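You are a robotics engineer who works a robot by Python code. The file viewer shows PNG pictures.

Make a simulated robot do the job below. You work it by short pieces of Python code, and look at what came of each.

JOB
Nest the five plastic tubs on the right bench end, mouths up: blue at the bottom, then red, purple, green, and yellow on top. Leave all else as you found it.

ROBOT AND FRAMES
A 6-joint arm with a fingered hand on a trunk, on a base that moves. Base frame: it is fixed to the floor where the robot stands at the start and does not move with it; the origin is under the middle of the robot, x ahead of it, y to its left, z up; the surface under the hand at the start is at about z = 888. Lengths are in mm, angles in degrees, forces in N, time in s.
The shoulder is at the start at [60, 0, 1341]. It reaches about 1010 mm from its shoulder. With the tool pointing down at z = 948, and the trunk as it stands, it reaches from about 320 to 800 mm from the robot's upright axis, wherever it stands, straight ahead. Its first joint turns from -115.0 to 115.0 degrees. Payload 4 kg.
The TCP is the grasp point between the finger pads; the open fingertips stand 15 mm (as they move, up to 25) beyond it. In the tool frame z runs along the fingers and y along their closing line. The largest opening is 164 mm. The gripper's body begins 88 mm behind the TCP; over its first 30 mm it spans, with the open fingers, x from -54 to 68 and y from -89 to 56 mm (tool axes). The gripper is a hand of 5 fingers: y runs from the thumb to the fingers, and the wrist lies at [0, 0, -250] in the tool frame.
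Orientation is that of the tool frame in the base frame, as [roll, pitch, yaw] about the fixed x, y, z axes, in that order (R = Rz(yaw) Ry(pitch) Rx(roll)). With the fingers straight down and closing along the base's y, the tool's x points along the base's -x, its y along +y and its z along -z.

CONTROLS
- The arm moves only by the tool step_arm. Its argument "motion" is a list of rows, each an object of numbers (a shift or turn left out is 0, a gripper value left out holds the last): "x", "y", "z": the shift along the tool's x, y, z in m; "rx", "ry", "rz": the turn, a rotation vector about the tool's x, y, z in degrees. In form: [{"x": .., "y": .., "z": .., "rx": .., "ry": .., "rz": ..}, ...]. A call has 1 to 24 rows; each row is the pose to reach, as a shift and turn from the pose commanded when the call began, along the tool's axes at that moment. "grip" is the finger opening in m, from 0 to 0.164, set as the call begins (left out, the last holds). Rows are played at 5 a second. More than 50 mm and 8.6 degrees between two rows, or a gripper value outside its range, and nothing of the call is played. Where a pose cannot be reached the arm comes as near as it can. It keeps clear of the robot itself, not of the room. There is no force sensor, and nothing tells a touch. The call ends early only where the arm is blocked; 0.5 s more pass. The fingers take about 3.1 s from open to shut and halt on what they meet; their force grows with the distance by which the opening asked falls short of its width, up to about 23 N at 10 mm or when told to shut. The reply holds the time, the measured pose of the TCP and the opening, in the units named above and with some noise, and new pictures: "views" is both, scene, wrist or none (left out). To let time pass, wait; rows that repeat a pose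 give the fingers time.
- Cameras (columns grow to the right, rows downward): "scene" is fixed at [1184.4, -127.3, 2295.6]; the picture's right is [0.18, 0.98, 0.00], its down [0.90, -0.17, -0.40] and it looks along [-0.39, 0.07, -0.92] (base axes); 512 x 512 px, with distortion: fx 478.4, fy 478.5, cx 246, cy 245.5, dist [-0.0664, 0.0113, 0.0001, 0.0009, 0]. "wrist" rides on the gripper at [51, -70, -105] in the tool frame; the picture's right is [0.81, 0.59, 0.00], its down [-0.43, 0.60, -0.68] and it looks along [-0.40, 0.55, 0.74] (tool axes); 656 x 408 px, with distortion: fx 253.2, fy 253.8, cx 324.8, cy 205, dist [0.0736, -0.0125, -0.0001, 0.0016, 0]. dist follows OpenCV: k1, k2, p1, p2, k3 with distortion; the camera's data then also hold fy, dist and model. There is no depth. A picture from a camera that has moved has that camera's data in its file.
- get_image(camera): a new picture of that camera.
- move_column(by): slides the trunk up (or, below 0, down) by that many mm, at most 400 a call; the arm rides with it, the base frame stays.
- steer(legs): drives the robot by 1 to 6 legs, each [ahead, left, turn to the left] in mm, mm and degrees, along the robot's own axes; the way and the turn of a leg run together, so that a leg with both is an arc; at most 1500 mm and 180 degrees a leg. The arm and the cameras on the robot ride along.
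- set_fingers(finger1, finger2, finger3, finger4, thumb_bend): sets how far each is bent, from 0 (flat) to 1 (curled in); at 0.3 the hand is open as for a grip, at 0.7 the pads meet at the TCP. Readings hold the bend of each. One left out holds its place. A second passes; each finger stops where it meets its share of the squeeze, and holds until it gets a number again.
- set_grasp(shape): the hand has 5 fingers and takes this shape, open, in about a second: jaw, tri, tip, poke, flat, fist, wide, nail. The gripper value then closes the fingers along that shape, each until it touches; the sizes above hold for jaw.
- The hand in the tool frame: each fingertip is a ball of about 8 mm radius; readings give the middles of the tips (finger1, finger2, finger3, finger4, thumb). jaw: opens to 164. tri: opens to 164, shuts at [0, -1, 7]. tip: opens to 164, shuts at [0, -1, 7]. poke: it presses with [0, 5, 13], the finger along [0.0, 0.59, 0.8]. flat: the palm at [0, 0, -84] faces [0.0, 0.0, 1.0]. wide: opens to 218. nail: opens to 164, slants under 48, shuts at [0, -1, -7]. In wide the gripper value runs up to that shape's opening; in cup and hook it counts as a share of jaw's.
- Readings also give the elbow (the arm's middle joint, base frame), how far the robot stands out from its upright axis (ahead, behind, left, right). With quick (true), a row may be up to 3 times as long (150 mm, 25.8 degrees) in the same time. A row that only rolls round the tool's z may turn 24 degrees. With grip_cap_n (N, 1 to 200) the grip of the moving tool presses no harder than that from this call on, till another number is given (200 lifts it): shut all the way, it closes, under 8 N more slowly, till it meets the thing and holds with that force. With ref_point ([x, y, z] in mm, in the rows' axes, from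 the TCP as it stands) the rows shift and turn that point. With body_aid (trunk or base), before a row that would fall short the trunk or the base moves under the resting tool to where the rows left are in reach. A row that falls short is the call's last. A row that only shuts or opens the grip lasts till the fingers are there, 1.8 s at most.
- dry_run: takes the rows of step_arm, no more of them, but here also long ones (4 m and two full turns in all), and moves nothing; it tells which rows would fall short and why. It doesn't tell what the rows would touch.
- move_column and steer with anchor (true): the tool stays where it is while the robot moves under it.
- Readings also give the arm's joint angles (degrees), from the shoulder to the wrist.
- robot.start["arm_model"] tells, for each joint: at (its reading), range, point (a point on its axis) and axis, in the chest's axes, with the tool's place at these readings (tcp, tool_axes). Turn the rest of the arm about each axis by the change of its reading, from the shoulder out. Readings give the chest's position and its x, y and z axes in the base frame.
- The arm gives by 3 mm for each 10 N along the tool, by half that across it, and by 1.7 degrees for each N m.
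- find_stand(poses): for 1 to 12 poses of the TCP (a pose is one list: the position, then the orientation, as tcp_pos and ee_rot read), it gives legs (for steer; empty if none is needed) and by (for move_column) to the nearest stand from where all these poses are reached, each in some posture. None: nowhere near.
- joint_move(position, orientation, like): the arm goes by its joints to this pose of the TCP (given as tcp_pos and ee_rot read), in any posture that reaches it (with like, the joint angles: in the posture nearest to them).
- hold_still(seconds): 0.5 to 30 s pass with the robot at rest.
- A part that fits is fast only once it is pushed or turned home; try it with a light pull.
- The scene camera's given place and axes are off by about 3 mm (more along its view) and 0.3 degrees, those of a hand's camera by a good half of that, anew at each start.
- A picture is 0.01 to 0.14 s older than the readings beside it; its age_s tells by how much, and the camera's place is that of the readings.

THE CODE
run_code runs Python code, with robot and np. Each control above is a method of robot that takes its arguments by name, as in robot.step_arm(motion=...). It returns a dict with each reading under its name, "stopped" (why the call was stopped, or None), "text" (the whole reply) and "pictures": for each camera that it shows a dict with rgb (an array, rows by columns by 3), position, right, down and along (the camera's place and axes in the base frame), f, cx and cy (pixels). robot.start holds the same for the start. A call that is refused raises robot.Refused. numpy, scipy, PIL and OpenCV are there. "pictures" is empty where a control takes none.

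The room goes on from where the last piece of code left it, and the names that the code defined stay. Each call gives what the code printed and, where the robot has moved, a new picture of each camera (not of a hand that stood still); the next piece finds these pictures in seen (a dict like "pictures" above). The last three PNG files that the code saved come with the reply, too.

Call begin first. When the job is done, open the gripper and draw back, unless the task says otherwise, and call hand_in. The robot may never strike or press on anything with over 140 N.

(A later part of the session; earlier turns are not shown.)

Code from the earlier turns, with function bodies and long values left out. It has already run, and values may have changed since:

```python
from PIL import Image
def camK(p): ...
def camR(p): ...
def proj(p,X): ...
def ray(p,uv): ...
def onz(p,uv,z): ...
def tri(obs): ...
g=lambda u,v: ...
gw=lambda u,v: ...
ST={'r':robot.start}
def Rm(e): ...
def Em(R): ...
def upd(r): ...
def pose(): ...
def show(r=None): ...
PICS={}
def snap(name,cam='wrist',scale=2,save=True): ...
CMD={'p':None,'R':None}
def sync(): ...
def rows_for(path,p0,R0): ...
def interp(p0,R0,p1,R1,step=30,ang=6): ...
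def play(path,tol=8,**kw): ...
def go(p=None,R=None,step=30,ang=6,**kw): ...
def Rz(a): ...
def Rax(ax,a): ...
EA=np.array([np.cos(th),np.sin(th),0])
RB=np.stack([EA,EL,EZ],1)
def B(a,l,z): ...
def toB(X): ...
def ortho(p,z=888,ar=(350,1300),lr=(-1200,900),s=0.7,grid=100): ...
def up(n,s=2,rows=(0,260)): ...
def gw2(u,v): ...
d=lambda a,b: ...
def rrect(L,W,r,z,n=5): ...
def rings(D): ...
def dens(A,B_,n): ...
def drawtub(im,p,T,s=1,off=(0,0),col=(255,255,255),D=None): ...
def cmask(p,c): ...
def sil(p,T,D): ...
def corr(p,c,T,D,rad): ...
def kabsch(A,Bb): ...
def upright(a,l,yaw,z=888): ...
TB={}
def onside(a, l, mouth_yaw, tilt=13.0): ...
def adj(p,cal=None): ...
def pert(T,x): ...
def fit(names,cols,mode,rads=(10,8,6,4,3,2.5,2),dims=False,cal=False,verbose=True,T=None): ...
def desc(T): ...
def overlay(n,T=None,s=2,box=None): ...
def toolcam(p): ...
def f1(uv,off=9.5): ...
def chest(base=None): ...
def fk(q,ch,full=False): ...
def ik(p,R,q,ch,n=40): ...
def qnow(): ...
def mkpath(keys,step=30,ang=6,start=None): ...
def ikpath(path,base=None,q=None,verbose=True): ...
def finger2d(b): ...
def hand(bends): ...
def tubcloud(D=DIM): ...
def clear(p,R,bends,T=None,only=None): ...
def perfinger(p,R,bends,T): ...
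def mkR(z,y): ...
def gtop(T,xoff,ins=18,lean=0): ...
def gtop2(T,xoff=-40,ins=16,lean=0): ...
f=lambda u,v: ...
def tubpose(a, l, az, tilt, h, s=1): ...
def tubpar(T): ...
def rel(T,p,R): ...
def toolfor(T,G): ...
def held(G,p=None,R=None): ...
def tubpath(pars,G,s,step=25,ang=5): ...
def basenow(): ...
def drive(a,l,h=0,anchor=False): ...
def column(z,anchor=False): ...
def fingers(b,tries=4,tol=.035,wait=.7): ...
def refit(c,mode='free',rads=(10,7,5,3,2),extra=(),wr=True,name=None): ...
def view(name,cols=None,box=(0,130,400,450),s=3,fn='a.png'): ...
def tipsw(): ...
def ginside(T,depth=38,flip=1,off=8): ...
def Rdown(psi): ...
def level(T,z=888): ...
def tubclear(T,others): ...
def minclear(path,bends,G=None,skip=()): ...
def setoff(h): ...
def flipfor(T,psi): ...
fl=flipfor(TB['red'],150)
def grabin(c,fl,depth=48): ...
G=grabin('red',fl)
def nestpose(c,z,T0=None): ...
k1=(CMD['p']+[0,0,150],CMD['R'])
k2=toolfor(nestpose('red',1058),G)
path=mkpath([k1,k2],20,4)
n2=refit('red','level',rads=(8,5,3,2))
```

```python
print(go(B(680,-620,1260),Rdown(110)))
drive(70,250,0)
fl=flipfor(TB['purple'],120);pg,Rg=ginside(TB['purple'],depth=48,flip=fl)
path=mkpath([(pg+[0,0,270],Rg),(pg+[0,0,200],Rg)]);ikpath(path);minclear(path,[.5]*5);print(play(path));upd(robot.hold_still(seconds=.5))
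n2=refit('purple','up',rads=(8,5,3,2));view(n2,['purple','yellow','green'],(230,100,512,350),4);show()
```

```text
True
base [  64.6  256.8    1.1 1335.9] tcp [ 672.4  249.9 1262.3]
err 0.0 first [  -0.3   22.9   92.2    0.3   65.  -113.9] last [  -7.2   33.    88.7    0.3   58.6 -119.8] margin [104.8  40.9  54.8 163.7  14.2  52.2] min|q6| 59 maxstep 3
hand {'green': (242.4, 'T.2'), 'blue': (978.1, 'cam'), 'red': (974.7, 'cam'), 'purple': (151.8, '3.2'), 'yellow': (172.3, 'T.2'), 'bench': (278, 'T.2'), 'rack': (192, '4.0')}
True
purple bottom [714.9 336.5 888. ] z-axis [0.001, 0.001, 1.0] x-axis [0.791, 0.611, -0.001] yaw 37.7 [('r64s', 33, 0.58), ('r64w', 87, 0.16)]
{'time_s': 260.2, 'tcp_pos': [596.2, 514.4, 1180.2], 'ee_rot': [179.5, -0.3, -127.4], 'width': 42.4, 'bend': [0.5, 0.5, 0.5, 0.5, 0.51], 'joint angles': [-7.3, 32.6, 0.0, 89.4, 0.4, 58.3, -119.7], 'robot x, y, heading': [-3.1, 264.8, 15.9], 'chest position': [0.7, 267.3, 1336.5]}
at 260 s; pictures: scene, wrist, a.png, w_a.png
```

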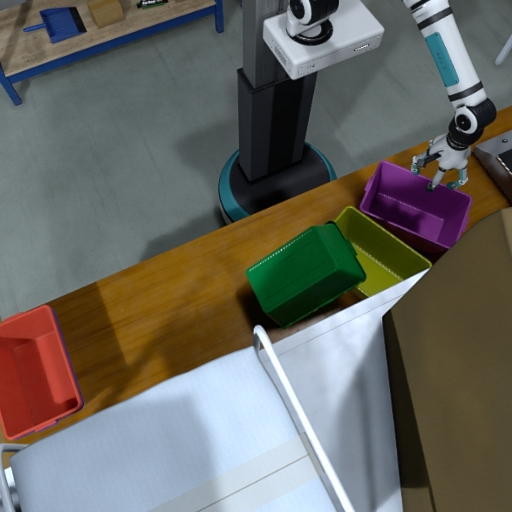

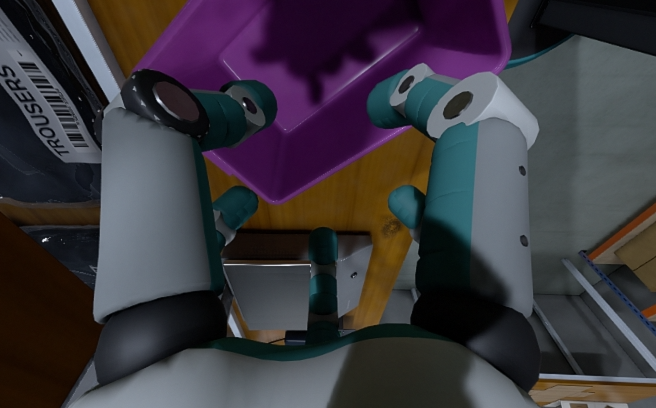

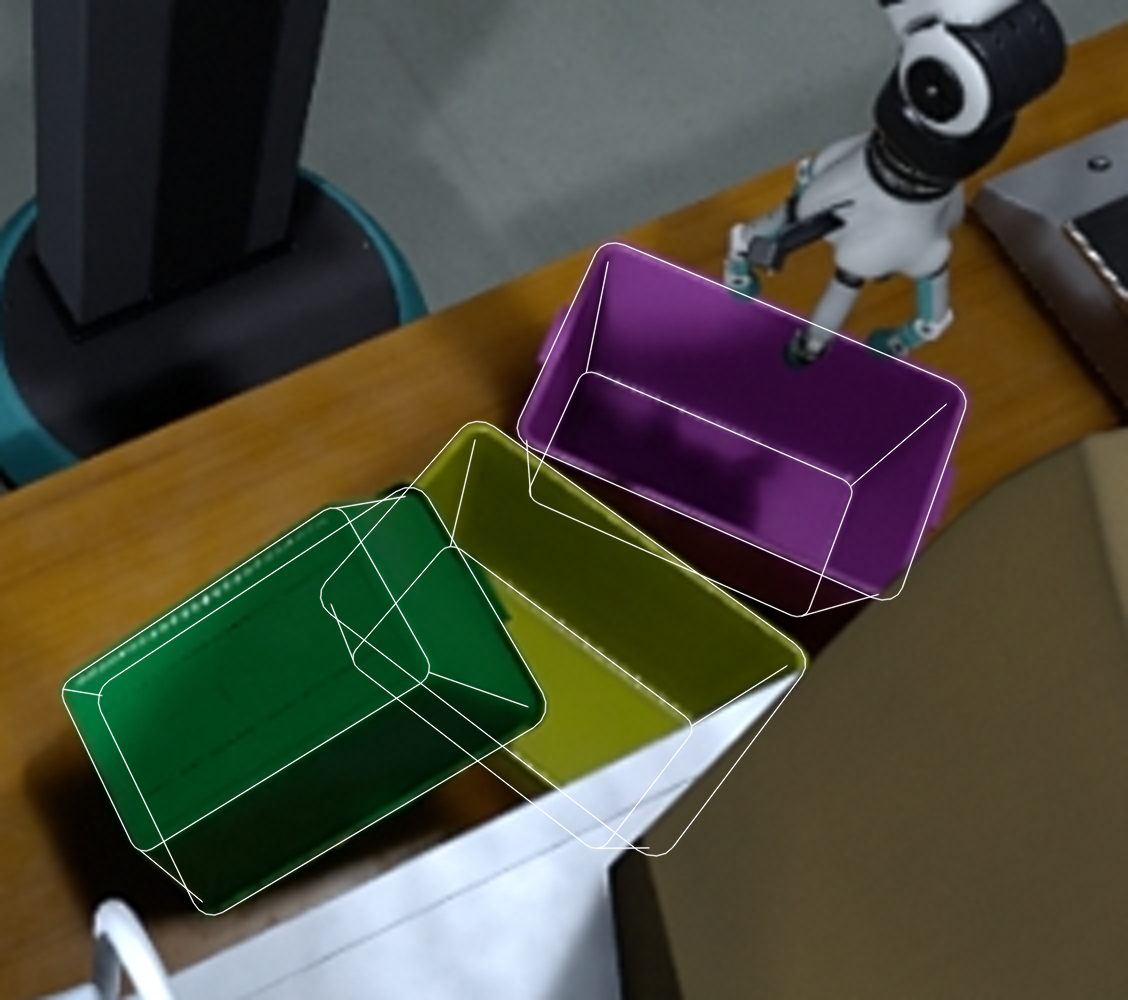

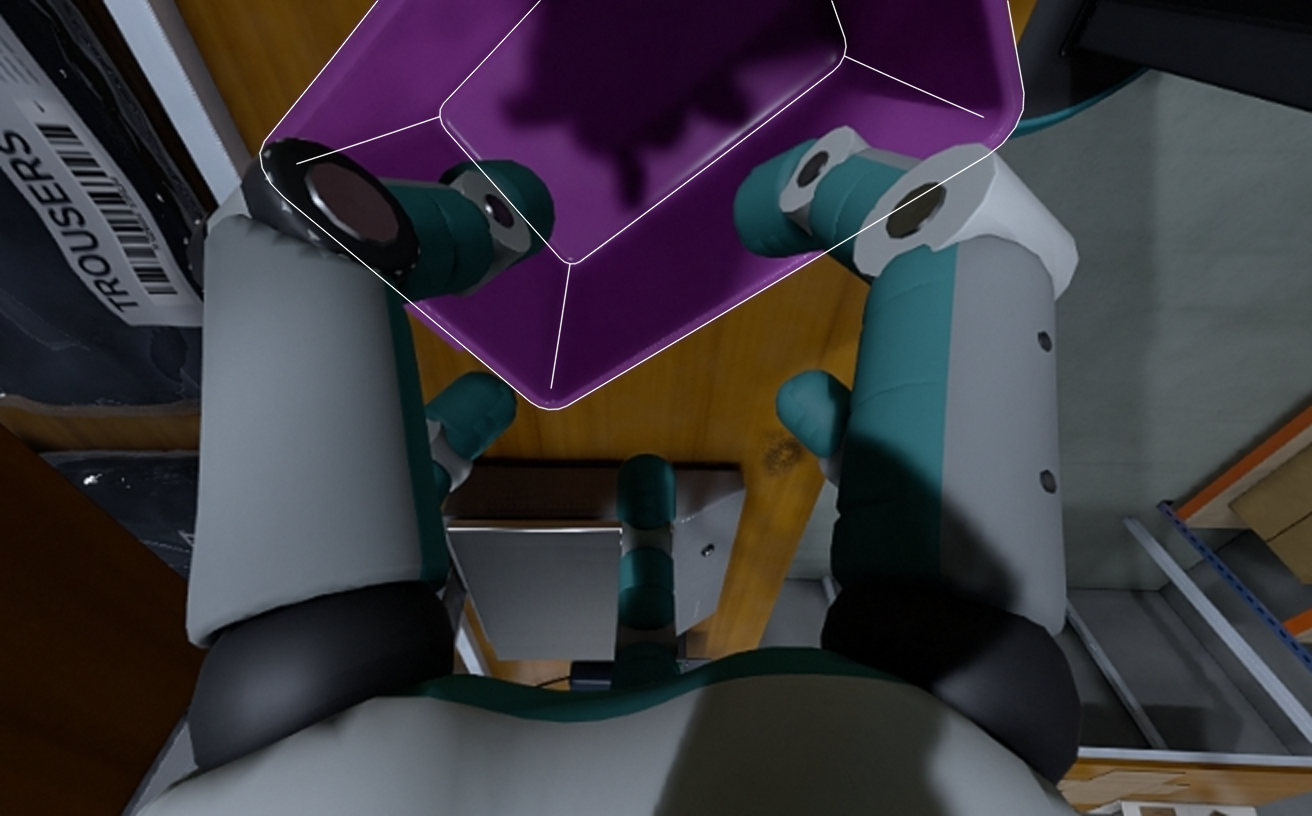

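```python
G=grabin('purple',fl)
path=mkpath([(CMD['p']+[0,0,150],CMD['R']),(B(660,300,1280),Rdown(105))],20,4);ikpath(path);minclear(path[::2],[.5,.31,.31,.5,.33],G,('purple',))
```

```text
[0.5, 0.33, 0.33, 0.5, 0.34] [[46.9, -14.9, 7.5], [51.4, 65.6, 7.6], [-51.0, 65.7, 7.7], [-46.6, -14.9, 6.6], [0.4, -87.3, 6.0]]
[0.5, 0.33, 0.33, 0.5, 0.34] [[46.9, -14.9, 7.5], [52.0, 66.0, 8.0], [-51.0, 65.7, 7.7], [-46.6, -14.9, 6.6], [0.4, -87.3, 6.0]]
mask change 1571 140195 138824
err 0.0 first [  -7.1   47.9   89.8    0.1   42.2 -119.6] last [  -3.3   18.4   95.5    0.1   66.  -100.8] margin [104.9  36.4  51.5 163.9  15.   52.4] min|q6| 42 maxstep 2
hand {'green': (167.4, 'cam'), 'blue': (989.2, 'cam'), 'red': (988.9, 'cam'), 'yellow': (52.2, 'T.2'), 'bench': (118, '1.2'), 'rack': (190, '4.0')}
tub {'green': 98.7, 'blue': 999, 'red': 999, 'yellow': 18.2, 'rack': 85}
at 270 s; pictures: scene, wrist, i.png
```

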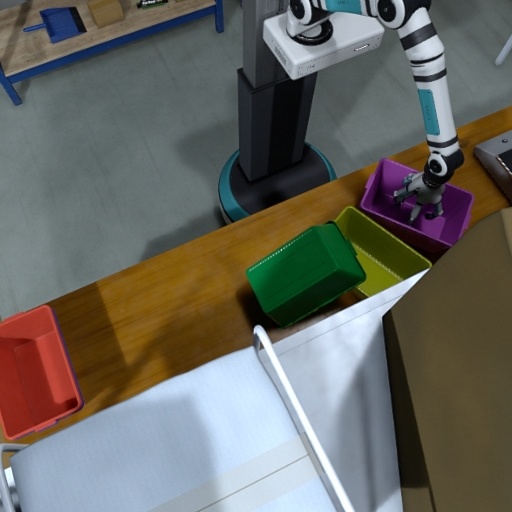

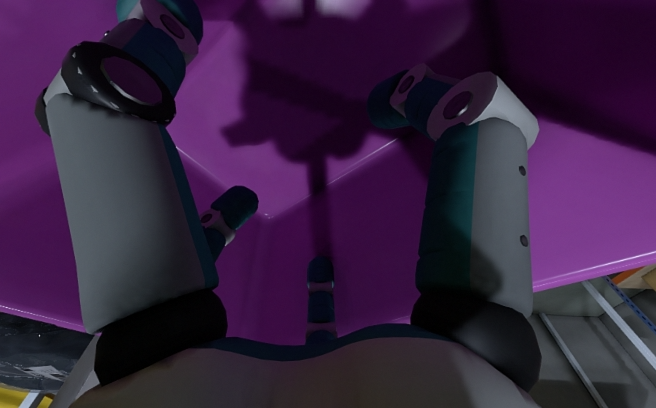

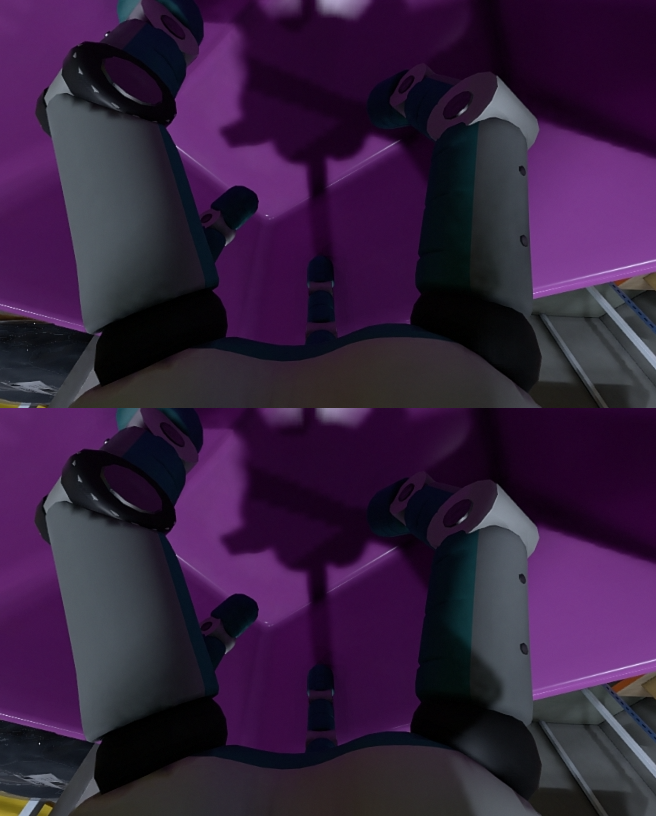

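```python
print(play(path));print(ST['r']['fingertips'])
drive(70,-600,0);snap('i2',save=False);print(ST['r']['fingertips'])
path=mkpath([toolfor(nestpose('purple',1080),G)],20,4);ikpath(path);minclear(path[::2],[.5,.31,.31,.5,.33],G,('purple',))
print(play(path))
print(go(*toolfor(nestpose('purple',888+65),G),step=12));upd(robot.hold_still(seconds=.5));snap('i3',save=False)
TB['purple']=held(G);snap('s',cam='scene',save=False)
Image.fromarray(overlay('s',{c:TB[c] for c in('red','purple')},5,(0,280,150,460))).save('a.png')
Image.fromarray(np.vstack([PICS[k]['rgb'] for k in('i1','i2','i3')])).save('i.png');show()
```

```text
True
[[46.9, -14.9, 7.5], [52.0, 66.0, 8.0], [-51.0, 65.7, 7.7], [-46.6, -14.9, 6.6], [0.4, -87.3, 6.0]]
base [  77.5 -598.3    2.3 1336.3] tcp [ 674.  -543.8 1279.7]
[[46.9, -14.9, 7.5], [52.0, 66.0, 8.0], [-51.0, 65.7, 7.7], [-46.6, -14.9, 6.6], [0.4, -87.3, 6.0]]
err 0.0 first [  -1.4   19.2   95.4    0.1   65.2 -101.4] last [  26.9   37.    83.4    0.1   59.6 -114.4] margin [ 85.1  37.2  50.9 163.9  15.8  57.6] min|q6| 59 maxstep 2
hand {'green': (342.7, '3.2'), 'blue': (137.2, '2.2'), 'red': (124.4, '2.2'), 'yellow': (504.0, '3.2'), 'bench': (271, '1.2'), 'rack': (205, '4.0')}
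tub {'green': 999, 'blue': 63.5, 'red': 51.7, 'yellow': 999, 'rack': 120}
True
True
{'time_s': 286.5, 'tcp_pos': [888.1, -644.8, 1046.0], 'ee_rot': [-179.8, 0.2, -165.8], 'width': 70.4, 'bend': [0.5, 0.33, 0.33, 0.5, 0.34], 'joint angles': [26.8, 47.5, 0.0, 85.9, 0.1, 46.4, -114.3], 'robot x, y, heading': [227.6, -558.8, 17.1], 'chest position': [230.2, -559.2, 1336.8]}
at 287 s; pictures: scene, wrist, a.png, i.png
```

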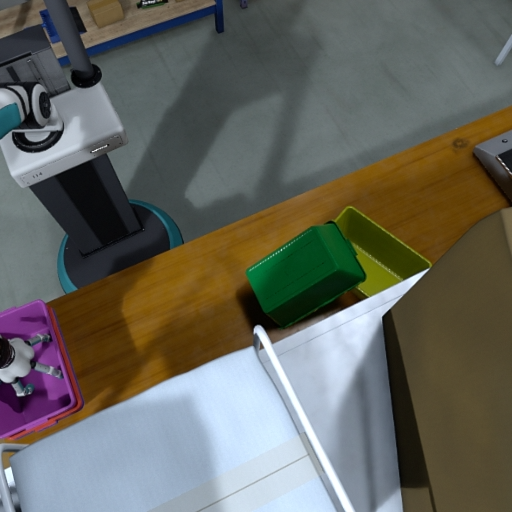

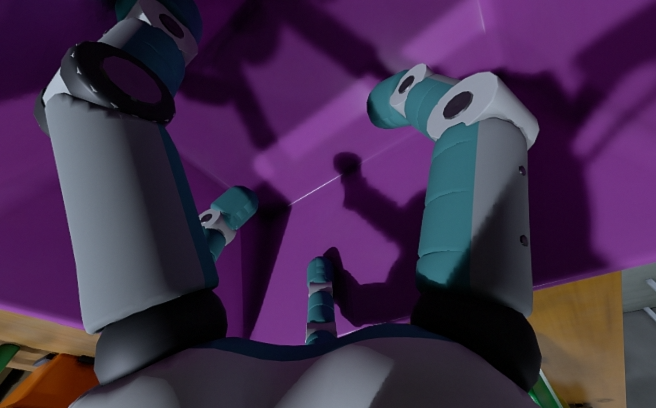

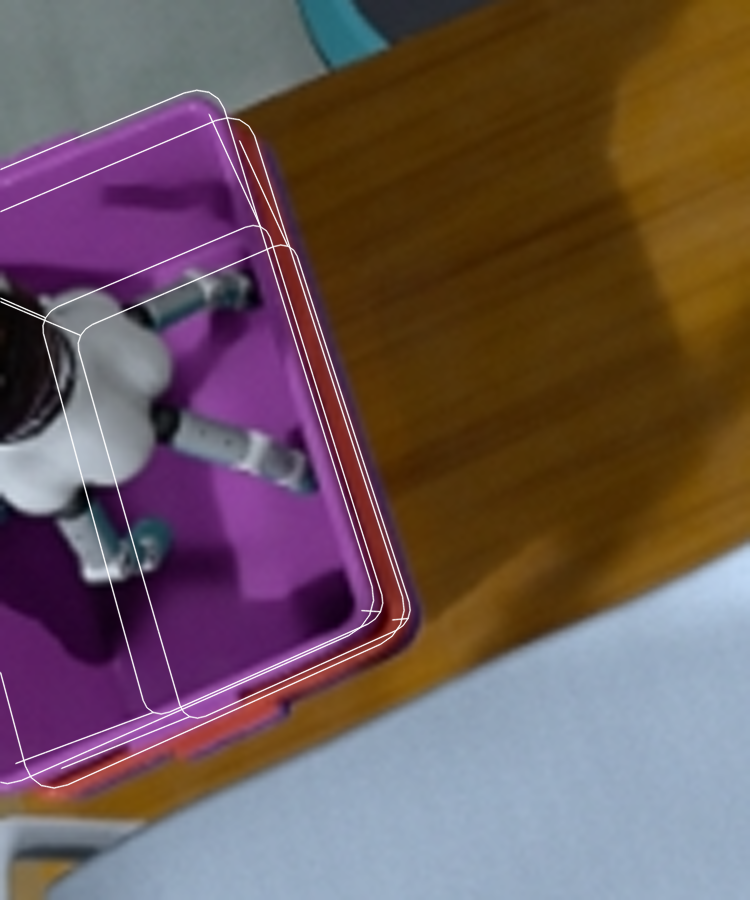

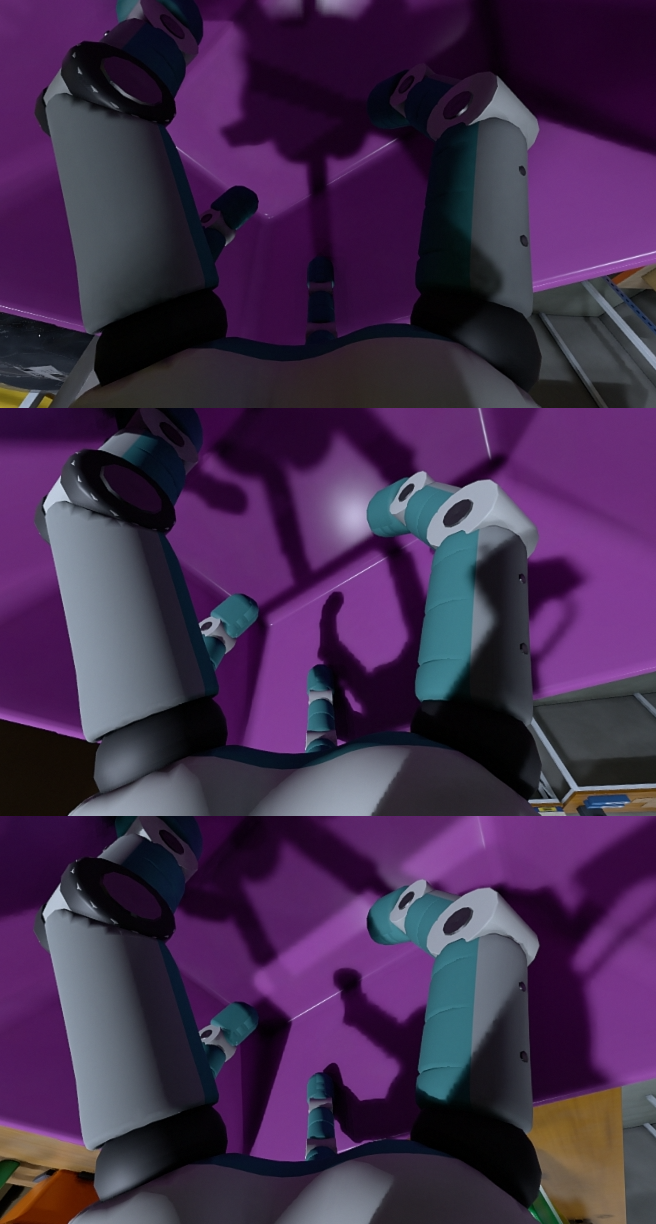

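```python
def release(c,z,over=7):
    print(go(*toolfor(nestpose(c,z+over),G),step=4));upd(robot.hold_still(seconds=.5));print(pose()[0]-CMD['p'],ST['r']['fingertips'])
    fingers([None,.5,.5,None,.5])
    print(go(CMD['p']+[0,0,60],step=15));print(go(CMD['p']+[0,0,135]));upd(robot.hold_still(seconds=.5))
    TB[c]=nestpose(c,z);n2=refit(c,'level',rads=(8,5,3,2));view(n2,[c],(0,280,150,460),5)
release('purple',913)
def gbottom(T,xoff=-38,ins=19,ydir=None):
    R,t=T;y=R[:,1]*(1 if R[:,1]@EA<0 else -1);Rg=mkR(R[:,2],y)
    return t+Rg[:,2]*(ins-7)+Rg[:,0]*xoff+Rg[:,1]*8,Rg
pg,Rg=gbottom(TB['green']);print(toB(pg),np.round(RB.T@Rg,2).tolist())
print(perfinger(pg,Rg,[1,.3,.3,0,.3],TB['green']));print(clear(pg,Rg,[1,.1,.1,0,.15]))
for base in((40,-420,0,1341),(70,-420,0,1341),(70,-300,0,1400)): ikpath(mkpath([(pg,Rg)],start=(pg-Rg[:,2]*130,Rg)),base,[-20,40,70,0,70,-150])
```

```text
True
[-2.2  0.2 -0.7] [[46.9, -14.9, 7.5], [52.0, 66.0, 8.0], [-51.2, 67.2, 6.6], [-46.6, -14.9, 6.6], [0.4, -87.3, 6.0]]
[0.5, 0.5, 0.5, 0.5, 0.47] [[46.9, -14.9, 7.5], [28.6, 40.0, 6.2], [-28.7, 39.5, 6.0], [-46.6, -14.9, 6.6], [-0.4, -70.4, 9.6]]
True
True
purple bottom [ 692.7 -862.2  913.6] z-axis [0.002, 0.0, 1.0] x-axis [1.0, -0.006, -0.002] yaw -0.3 [('r66s', 10, 0.53), ('r66w', 76, 0.22)]
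[ 750.8  -88.1 1092.2] [[-0.01, -1.0, 0.03], [-0.86, 0.02, 0.51], [-0.51, -0.02, -0.86]]
{'1.0': 16.6, '1.1': 14.5, '1.2': 15.5, '2.0': 22.1, '2.1': 0.0, '2.2': 0.9, '3.0': 22.1, '3.1': -0.0, '3.2': 0.9, '4.0': 31.4, '4.1': 15.7, '4.2': 16.6, 'T.0': 21.1, 'T.1': 0.3, 'T.2': 1.3, 'palm': 72.0, 'cam': 79.0, 'wrist': 106.0}
{'green': (14.5, '1.1'), 'blue': (556.2, 'cam'), 'red': (554.2, 'cam'), 'purple': (550.4, 'wrist'), 'yellow': (106.7, '3.2'), 'bench': (166, '2.2'), 'rack': (108, 'T.2')}
err 0.0 first [ -13.2   47.    71.5   35.7   57.4 -184.4] last [ -17.5   57.4   66.4   38.1   50.9 -184.7] margin [ 94.5  65.   64.4 125.9  23.6 -12.7] min|q6| 51 maxstep 3
err 0.0 first [ -13.8   42.2   79.8   37.1   54.2 -186.4] last [ -18.3   52.8   75.2   40.4   47.3 -187.5] margin [ 93.7  60.2  67.2 123.6  26.8 -15.5] min|q6| 47 maxstep 3
err 0.0 first [  -2.8   44.7   85.    39.3   53.7 -201. ] last [  -7.8   55.1   81.    43.9   46.5 -203. ] margin [104.2  62.7  62.  120.1  27.3 -31. ] min|q6| 46 maxstep 3
at 296 s; pictures: scene, wrist, a.png, w_a.png
```

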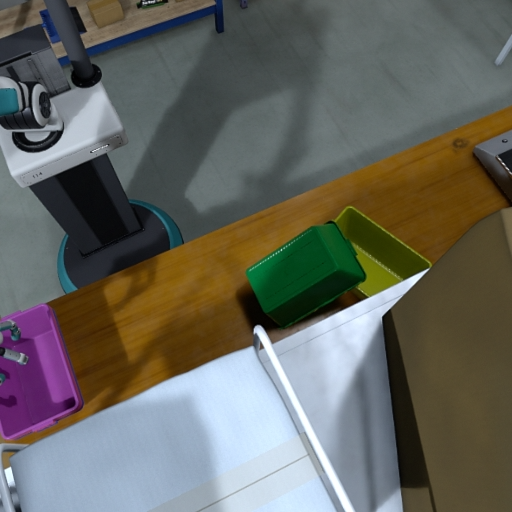

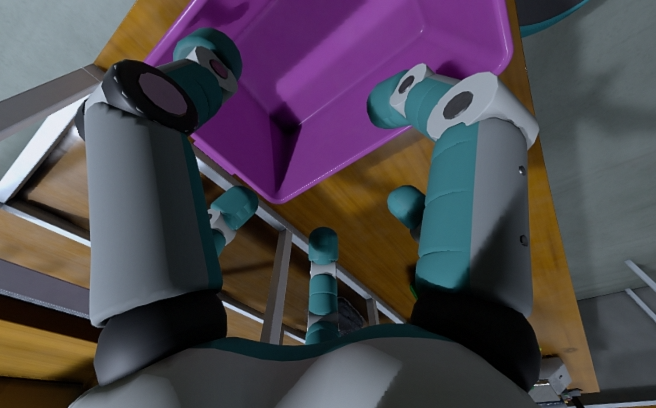

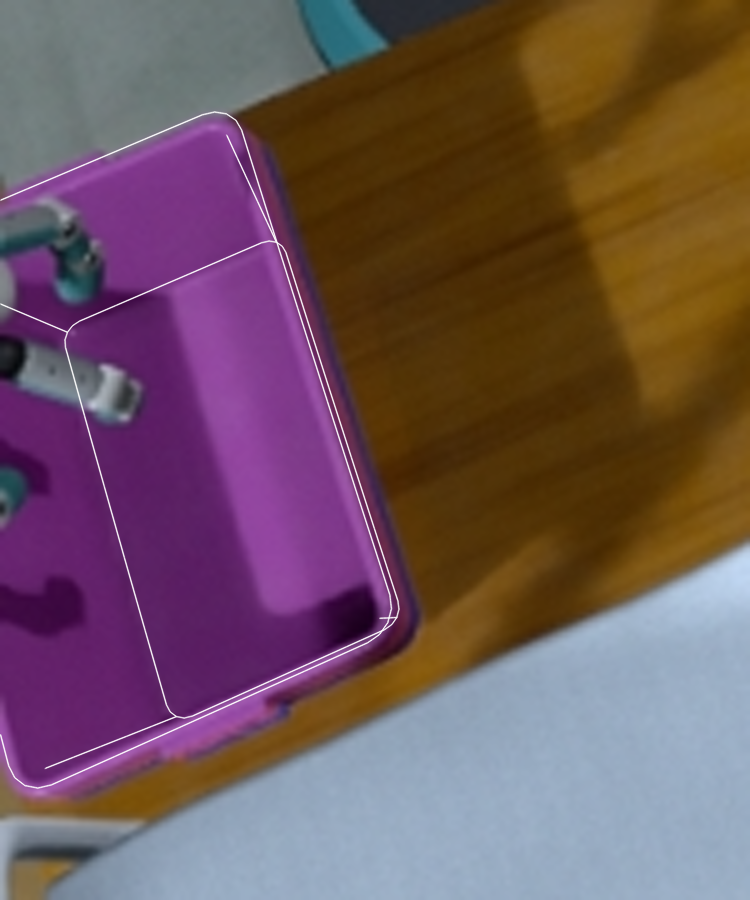

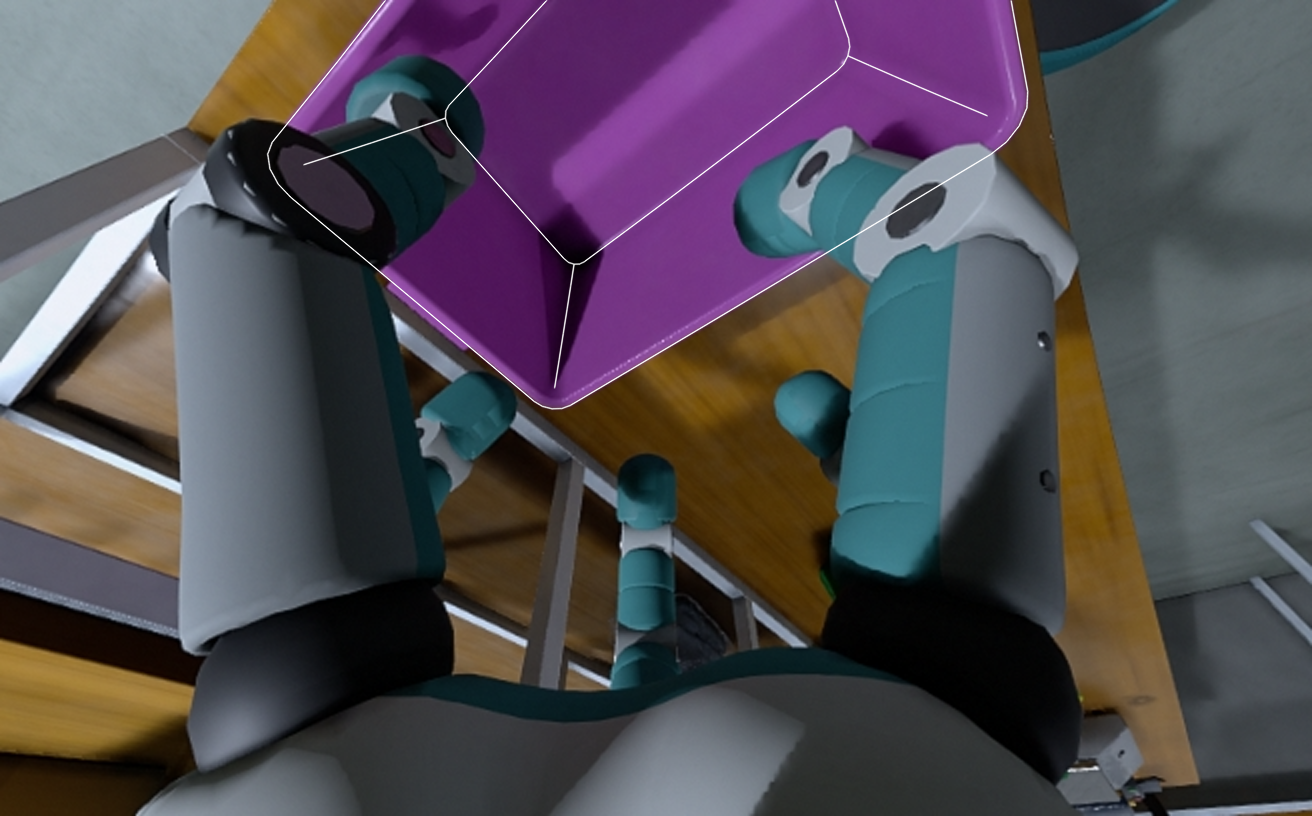

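```python
G=rel(TB['green'],pg,Rg);s=1 if TB['green'][0][:,1]@EA>0 else -1
print(s,tubpose(700,-330,20,170,25,s)[0].round(2),TB['green'][0].round(2))
def greenpath(G,pg,Rg):
    k1=(pg+B(0,-25,75),Rg);k2=(pg+B(-30,-130,75),Rg);k3=toolfor(tubpose(600,-350,22,165,40,s),G)
    pa=mkpath([k1,k2,k3],16,3,start=(pg,Rg))
    pb=tubpath([[600,-350,22,165,40],[620,-380,25,135,25]],G,s,16,3)
    pc=tubpath([[620,-380,25,135,25],[640,-380,25,84,20],[640,-380,25,84,0]],G,s,12,2.5)
    return pa,pb,pc
pa,pb,pc=greenpath(G,pg,Rg)
print([tubclear(held(G,p,R),['yellow'])['yellow'] for p,R in pa[:16]])
minclear((pa+pb+pc)[6::2],[1,.3,.3,0,.3],G,('green',))
print(clear(*pc[-1],[1,.3,.3,0,.3],T={}),toB(pc[-1][0]-pc[-1][1][:,2]*250))
for base in((50,-130,0,1341),(50,-50,0,1341)):
    Q=ikpath(mkpath([(pg,Rg)],start=(pg-Rg[:,2]*150,Rg))+pa+pb,base,[0,40,70,40,60,150])
    for b2 in((-160,-230,0,1100),(-180,-230,0,1130)): print('   ',end='');ikpath(pc,b2,Q[-1])
```

```text
1 [[-0.6  0.8  0.1]
 [ 0.8  0.6  0.1]
 [ 0.   0.2 -1. ]] [[-0.2  1.  -0.1]
 [ 0.8  0.2  0.5]
 [ 0.5  0.  -0.9]]
[14.6, 24.6, 34.7, 45.0, 57.4, 66.2, 74.6, 83.2, 92.2, 94.3, 96.5, 100.2, 90.7, 83.2, 77.5, 74.5]
hand {'blue': (288.8, 'cam'), 'red': (289.6, 'cam'), 'purple': (291.8, 'cam'), 'yellow': (168.2, '4.2'), 'bench': (1, '3.2'), 'rack': (134, 'T.2')}
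tub {'blue': 999, 'red': 999, 'purple': 999, 'yellow': 73.7, 'rack': 103}
{'bench': (1, '3.2'), 'rack': (302, '2.2')} [ 403.7 -448.3  943.1]
err 0.0 first [ 13.4  43.9  74.1  32.3  71.  154.4] last [ 35.2  39.6 114.4  90.5  37.8  38.4] margin [76.8 52.1 32.5 73.5 10.  17.1] min|q6| 25 maxstep 9
   err 0.0 first [ 16.4  33.8  81.8  52.5  37.9 103.3] last [ 23.4  55.   94.4 129.9  75.7  23.2] margin [88.6 51.2 49.3 34.1  5.3 68.7] min|q6| 36 maxstep 6
   err 0.0 first [ 15.9  38.7  78.2  53.9  36.7 101.9] last [ 22.6  60.8  88.1 130.5  75.1  23.3] margin [89.4 56.3 54.2 33.5  5.9 70.1] min|q6| 35 maxstep 6
err 0.0 first [ 20.1  48.   67.   30.4  76.7 150.7] last [ 42.4  44.2 104.5  78.2  41.8  46.1] margin [69.6 56.3 42.  85.8  4.1 21. ] min|q6| 31 maxstep 7
   err 0.0 first [ 16.4  33.8  81.8  52.5  37.9 103.3] last [ 23.4  55.   94.4 129.9  75.7  23.2] margin [88.6 51.2 49.3 34.1  5.3 68.7] min|q6| 36 maxstep 6
   err 0.0 first [ 15.9  38.7  78.2  53.9  36.7 101.9] last [ 22.6  60.8  88.1 130.5  75.1  23.3] margin [89.4 56.3 54.2 33.5  5.9 70.1] min|q6| 35 maxstep 6
at 296 s; pictures: none, as the robot has not moved
```

```python
path=mkpath([(B(640,-680,1290),Rdown(20)),(B(640,-680,1290),Rdown(-60)),(B(640,-680,1290),Rdown(-140))],30,8);ikpath(path);print(play(path))
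drive(50,-130,0)
fingers([None,.1,.1,0,.15]);fingers([1,None,None,None,None])
pg,Rg=gbottom(TB['green'])
path=mkpath([(pg-Rg[:,2]*150,Rg)],25,5);ikpath(path);minclear(path,[1,.1,.1,0,.15])
print(play(path));upd(robot.hold_still(seconds=.5));snap('g1',save=False)
print(go(pg-Rg[:,2]*80));upd(robot.hold_still(seconds=.5));print(desc(TB['green']))
n2=refit('green','touch',rads=(8,5,3,2),extra=['g1']);view(n2,['green','yellow'],(200,140,450,380),4);show()
```

```text
err 0.0 first [  25.3   32.1   84.6    0.    63.2 -105. ] last [ 11.6  14.2  99.9   0.   65.9 130.6] margin [ 86.7  32.2  47.1 164.   15.1  41.4] min|q6| 63 maxstep 10
True
base [  54.6 -122.9   -0.3 1336.5] tcp [ 608.8 -231.6 1289.8]
[0.5, 0.1, 0.11, 0.0, 0.01] [[46.9, -14.9, 7.5], [67.1, 93.2, -7.0], [-66.7, 92.0, -7.9], [-112.0, -36.5, -10.5], [0.4, -107.6, -5.0]]
[1.0, 0.1, 0.11, 0.0, 0.09] [[-19.8, 6.8, -46.3], [67.1, 93.2, -7.0], [-66.7, 92.0, -7.9], [-112.0, -36.5, -10.5], [0.4, -107.6, -5.0]]
err 0.0 first [ 12.2  17.2  97.    3.   67.3 132.4] last [ 14.8  42.1  73.2  31.6  74.1 154.5] margin [ 97.2  35.2  50.  132.4   6.9  17.5] min|q6| 67 maxstep 3
hand {'green': (138.0, 'T.2'), 'blue': (492.6, '2.2'), 'red': (486.8, '2.2'), 'purple': (482.5, '2.2'), 'yellow': (246.9, '3.2'), 'bench': (295, '2.2'), 'rack': (113, 'T.2')}
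True
True
bottom [ 758.1 -127.  1083.2] z-axis [0.033, 0.512, -0.858] x-axis [0.008, 0.859, 0.512] yaw 89.5
green bottom [ 754.1 -127.1 1083.7] z-axis [0.048, 0.505, -0.862] x-axis [0.025, 0.862, 0.507] yaw 88.3 [('r69s', 39, 0.61), ('r69w', 110, 0.44), ('g1', 82, 0.9)]
{'time_s': 319.6, 'tcp_pos': [757.1, 67.6, 1159.8], 'ee_rot': [-178.6, 30.7, -75.7], 'width': 108.8, 'bend': [1.0, 0.1, 0.11, 0.0, 0.09], 'joint angles': [11.4, 44.6, 0.0, 77.6, 33.5, 66.5, 153.2], 'robot x, y, heading': [84.2, -104.9, 14.5], 'chest position': [85.9, -107.8, 1335.3]}
at 320 s; pictures: scene, wrist, a.png, w_a.png
```

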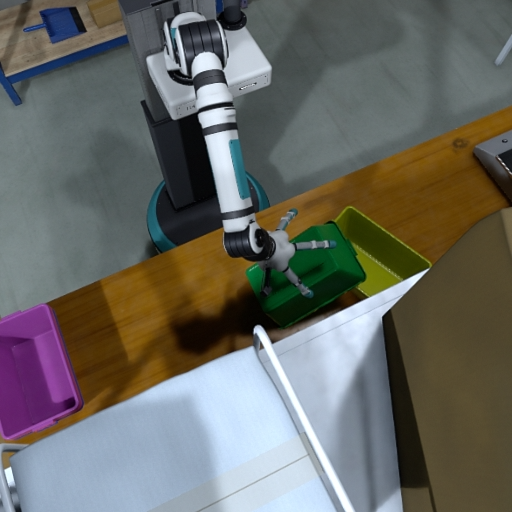

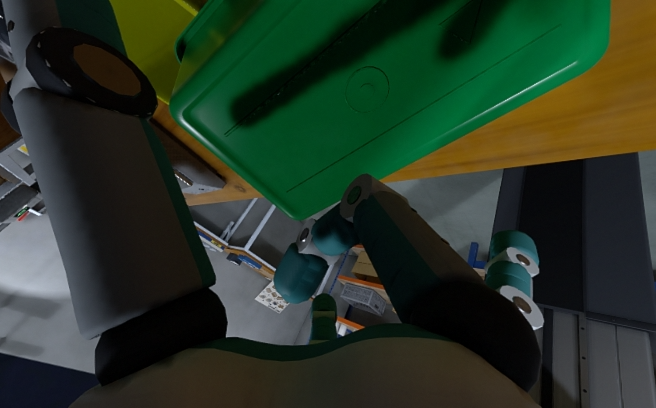

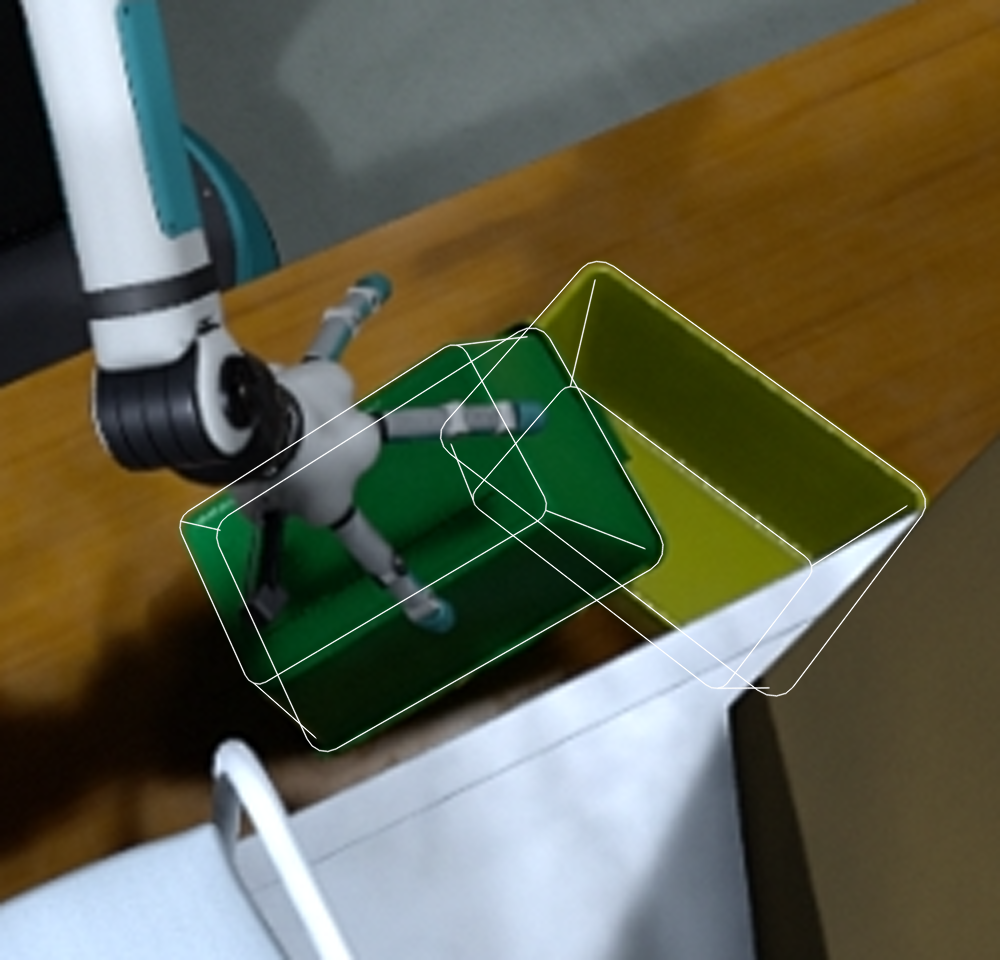

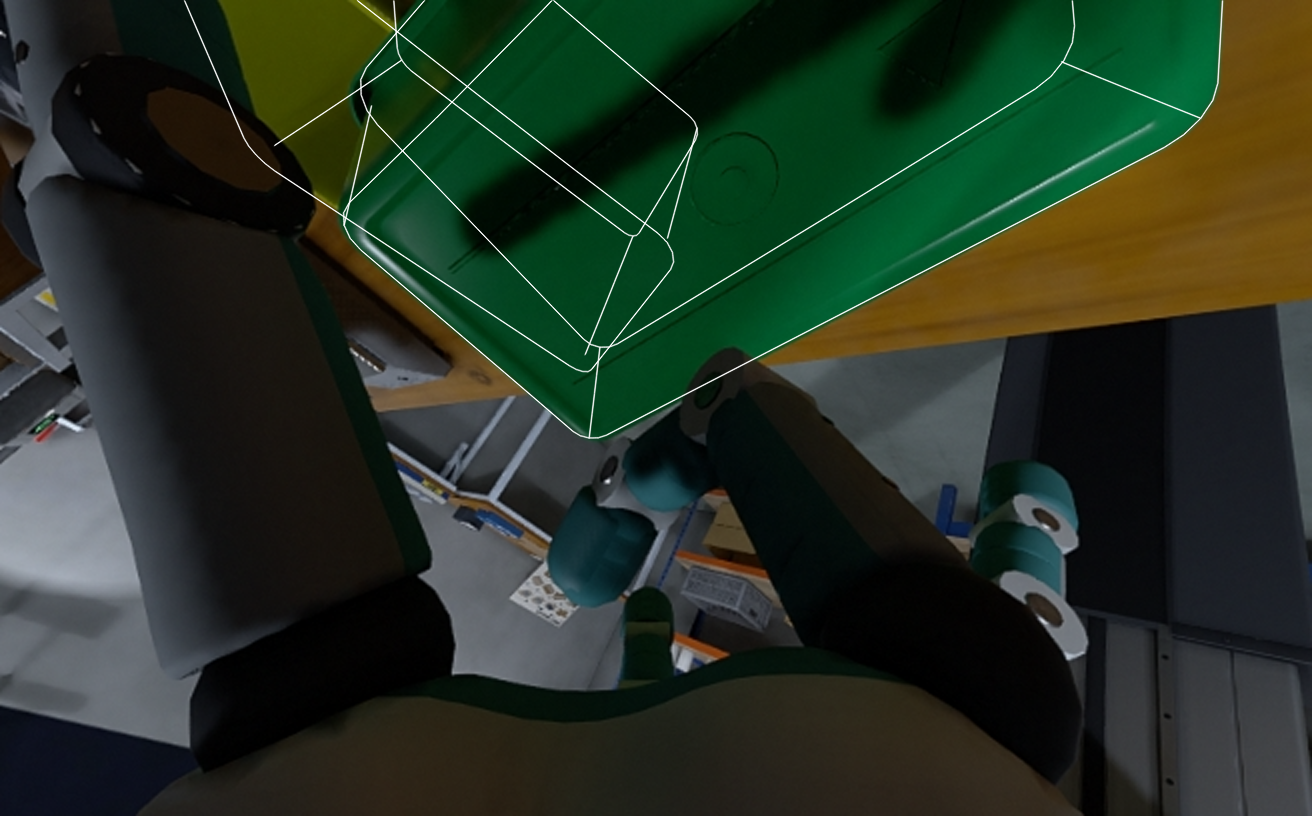

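```python
pg,Rg=gbottom(TB['green'],-36,23);print(clear(pg,Rg,[1,.1,.1,0,.15]))
print(go(pg,Rg,step=12));upd(robot.hold_still(seconds=.5));print(pose()[0]-pg)
r=upd(robot.set_fingers(finger2=.22,finger3=.22,thumb_bend=.22));print(r['bend'],r['fingertips'])
r=upd(robot.set_fingers(finger2=.5,finger3=.5,thumb_bend=.5));r=upd(robot.hold_still(seconds=1.5));print(r['bend'],r['fingertips'])
n=refit('green','touch',rads=(14,10,7,5,3,2));G=rel(TB['green'],*pose());print(G[1],Em(G[0]))
print(go(CMD['p']+B(0,-5,16),step=4));r=upd(robot.hold_still(seconds=1));print(r['bend'],r['fingertips'])
TB['green']=held(G);n2=refit('green');G=rel(TB['green'],*pose());print(G[1],Em(G[0]))
view(n2,['green','yellow'],(200,140,450,380),4)
```

```text
{'green': (10.6, '1.1'), 'blue': (554.7, 'cam'), 'red': (552.8, 'cam'), 'purple': (550.7, 'wrist'), 'yellow': (102.3, '3.2'), 'bench': (162, '2.2'), 'rack': (111, 'T.2')}
True
[ 0.2  1.3 -0.4]
[1.0, 0.22, 0.22, 0.0, 0.31] [[-19.8, 6.8, -46.3], [59.2, 81.0, 1.1], [-59.0, 80.6, 0.8], [-112.1, -36.9, -10.1], [0.1, -100.6, 0.9]]
[1.0, 0.28, 0.27, 0.0, 0.33] [[-19.8, 6.8, -46.3], [53.0, 76.1, 4.9], [-52.6, 76.5, 3.9], [-112.1, -36.9, -10.1], [-0.2, -84.8, 7.9]]
green bottom [ 749.8 -129.1 1084.4] z-axis [0.063, 0.497, -0.865] x-axis [0.021, 0.866, 0.499] yaw 88.6 [('r71s', 41, 0.47), ('r71w', 66, 0.18)]
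[ 39.1  -4.4 -17.1] [ -0.6  -0.4 179.6]
True
[1.0, 0.28, 0.27, 0.0, 0.33] [[-19.8, 6.8, -46.3], [53.0, 77.5, 3.6], [-53.1, 78.6, 3.7], [-112.1, -36.9, -10.1], [0.2, -84.0, 8.0]]
green bottom [ 750.  -134.3 1100.3] z-axis [0.042, 0.49, -0.871] x-axis [0.006, 0.871, 0.491] yaw 89.6 [('r73s', 35, 0.43), ('r73w', 67, 0.19)]
[ 38.   -4.1 -18. ] [  0.1  -1.  178.8]
at 328 s; pictures: scene, wrist, a.png, w_a.png
```

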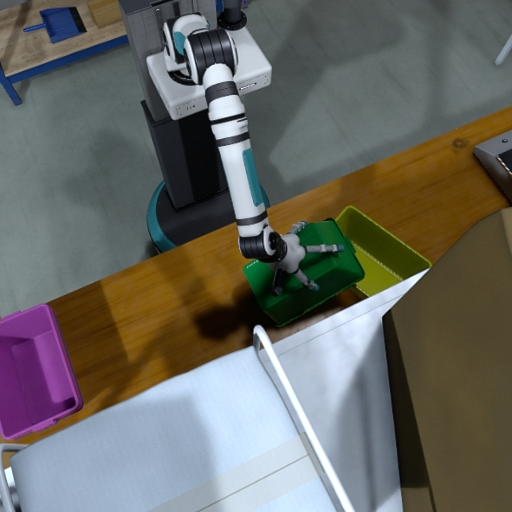

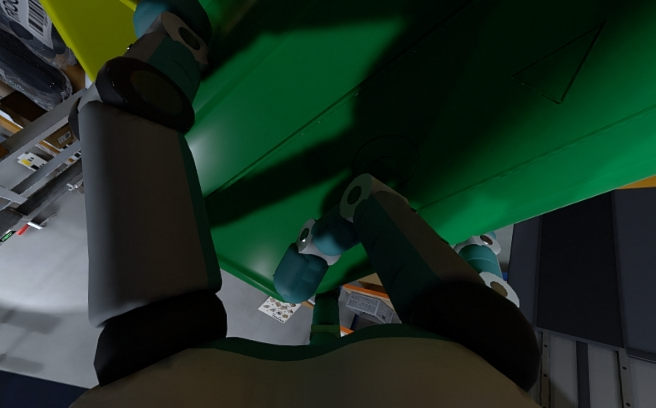

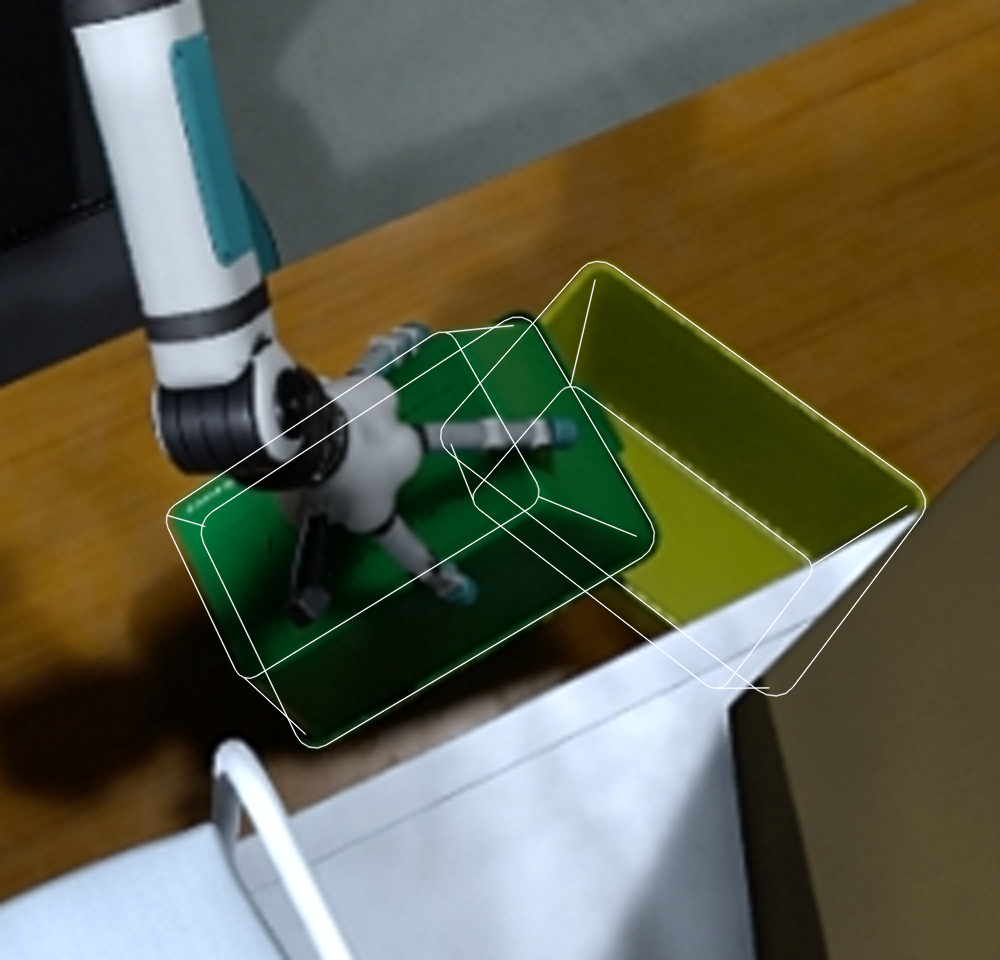

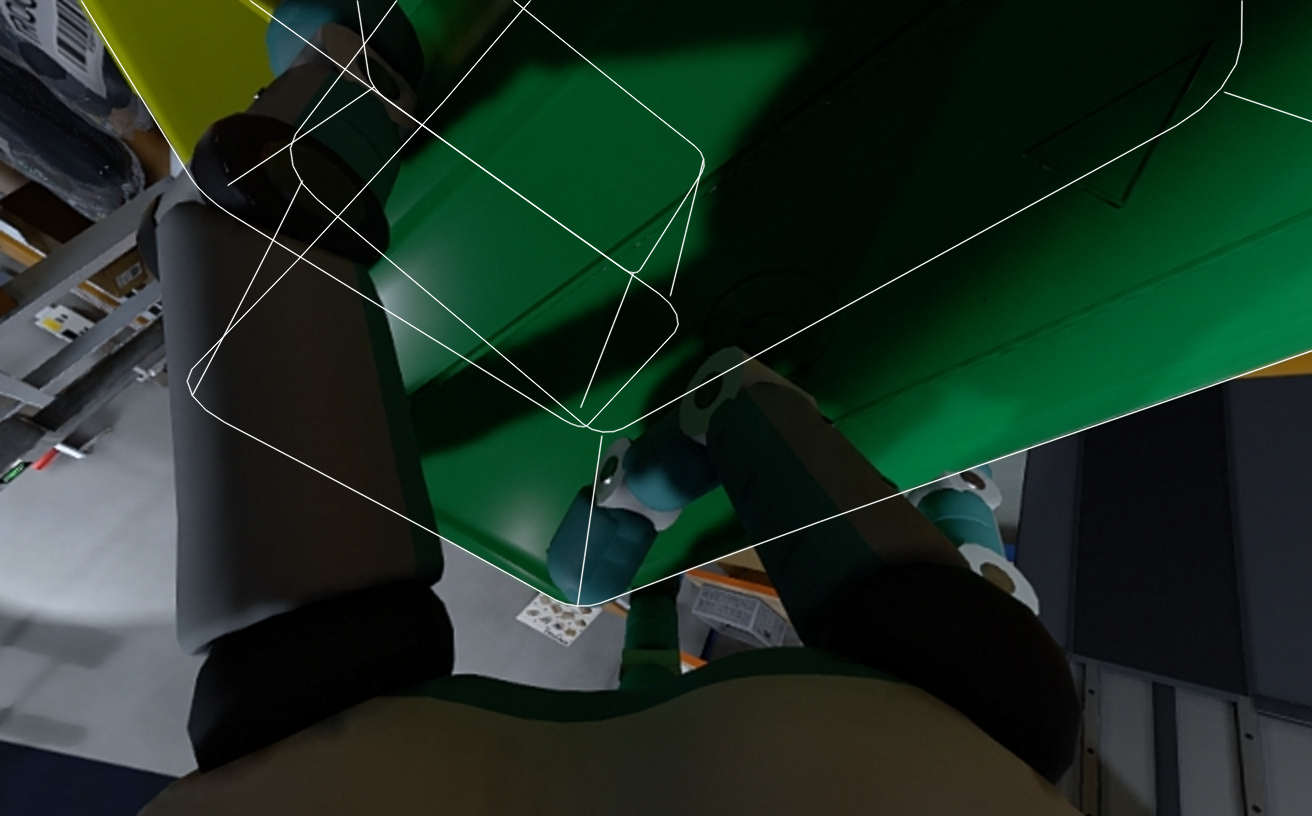

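```python
pa,pb,pc=greenpath(G,CMD['p']-B(0,-5,16),CMD['R']);pa=pa[1:]
Q=ikpath(pa+pb);minclear((pa+pb)[2::2],[1,.3,.3,0,.3],G,('green',))
ok=play(pa+pb);print(ok,ST['r']['bend'],ST['r']['fingertips']);show()
TB['green']=held(G);n2=refit('green');G=rel(TB['green'],*pose());print(G[1],Em(G[0]),tubpar(TB['green']))
view(n2,['green'],(60,170,310,410),4)
```

```text
err 0.0 first [  8.7  46.9  80.4  35.8  60.1 152.9] last [ 35.2  39.2 113.8  88.   38.7  42. ] margin [76.8 52.  33.1 76.  12.1 17.2] min|q6| 27 maxstep 8
hand {'blue': (358.3, '2.0'), 'red': (357.5, 'palm'), 'purple': (356.2, 'palm'), 'yellow': (141.6, '3.2'), 'bench': (111, '2.2'), 'rack': (128, 'T.2')}
tub {'blue': 999, 'red': 999, 'purple': 999, 'yellow': 49.7, 'rack': 103}
True [1.0, 0.28, 0.27, 0.0, 0.33] [[-19.8, 6.8, -46.3], [51.9, 78.3, 3.5], [-53.1, 78.6, 3.7], [-112.1, -36.9, -10.1], [0.2, -83.5, 9.1]]
{'time_s': 336.3, 'tcp_pos': [716.9, -142.1, 1065.5], 'ee_rot': [-135.1, 1.7, -50.1], 'width': 92.7, 'bend': [1.0, 0.28, 0.27, 0.0, 0.33], 'joint angles': [35.2, 39.1, 0.0, 113.8, 87.4, 38.9, 42.3], 'robot x, y, heading': [84.2, -104.9, 14.5], 'chest position': [86.1, -108.7, 1335.5]}
green bottom [ 659.2 -359.  1063.4] z-axis [0.627, 0.359, -0.691] x-axis [-0.421, 0.903, 0.087] yaw 115.0 [('r75s', 35, 0.59), ('r75w', 68, 0.18)]
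[36.  10.8 -9.4] [  -1.1    2.2 -177.6] (array([ 614.4, -375.1,   29.8,  133.7,   -2.1]), 1)
at 336 s; pictures: scene, wrist, a.png, w_a.png
```

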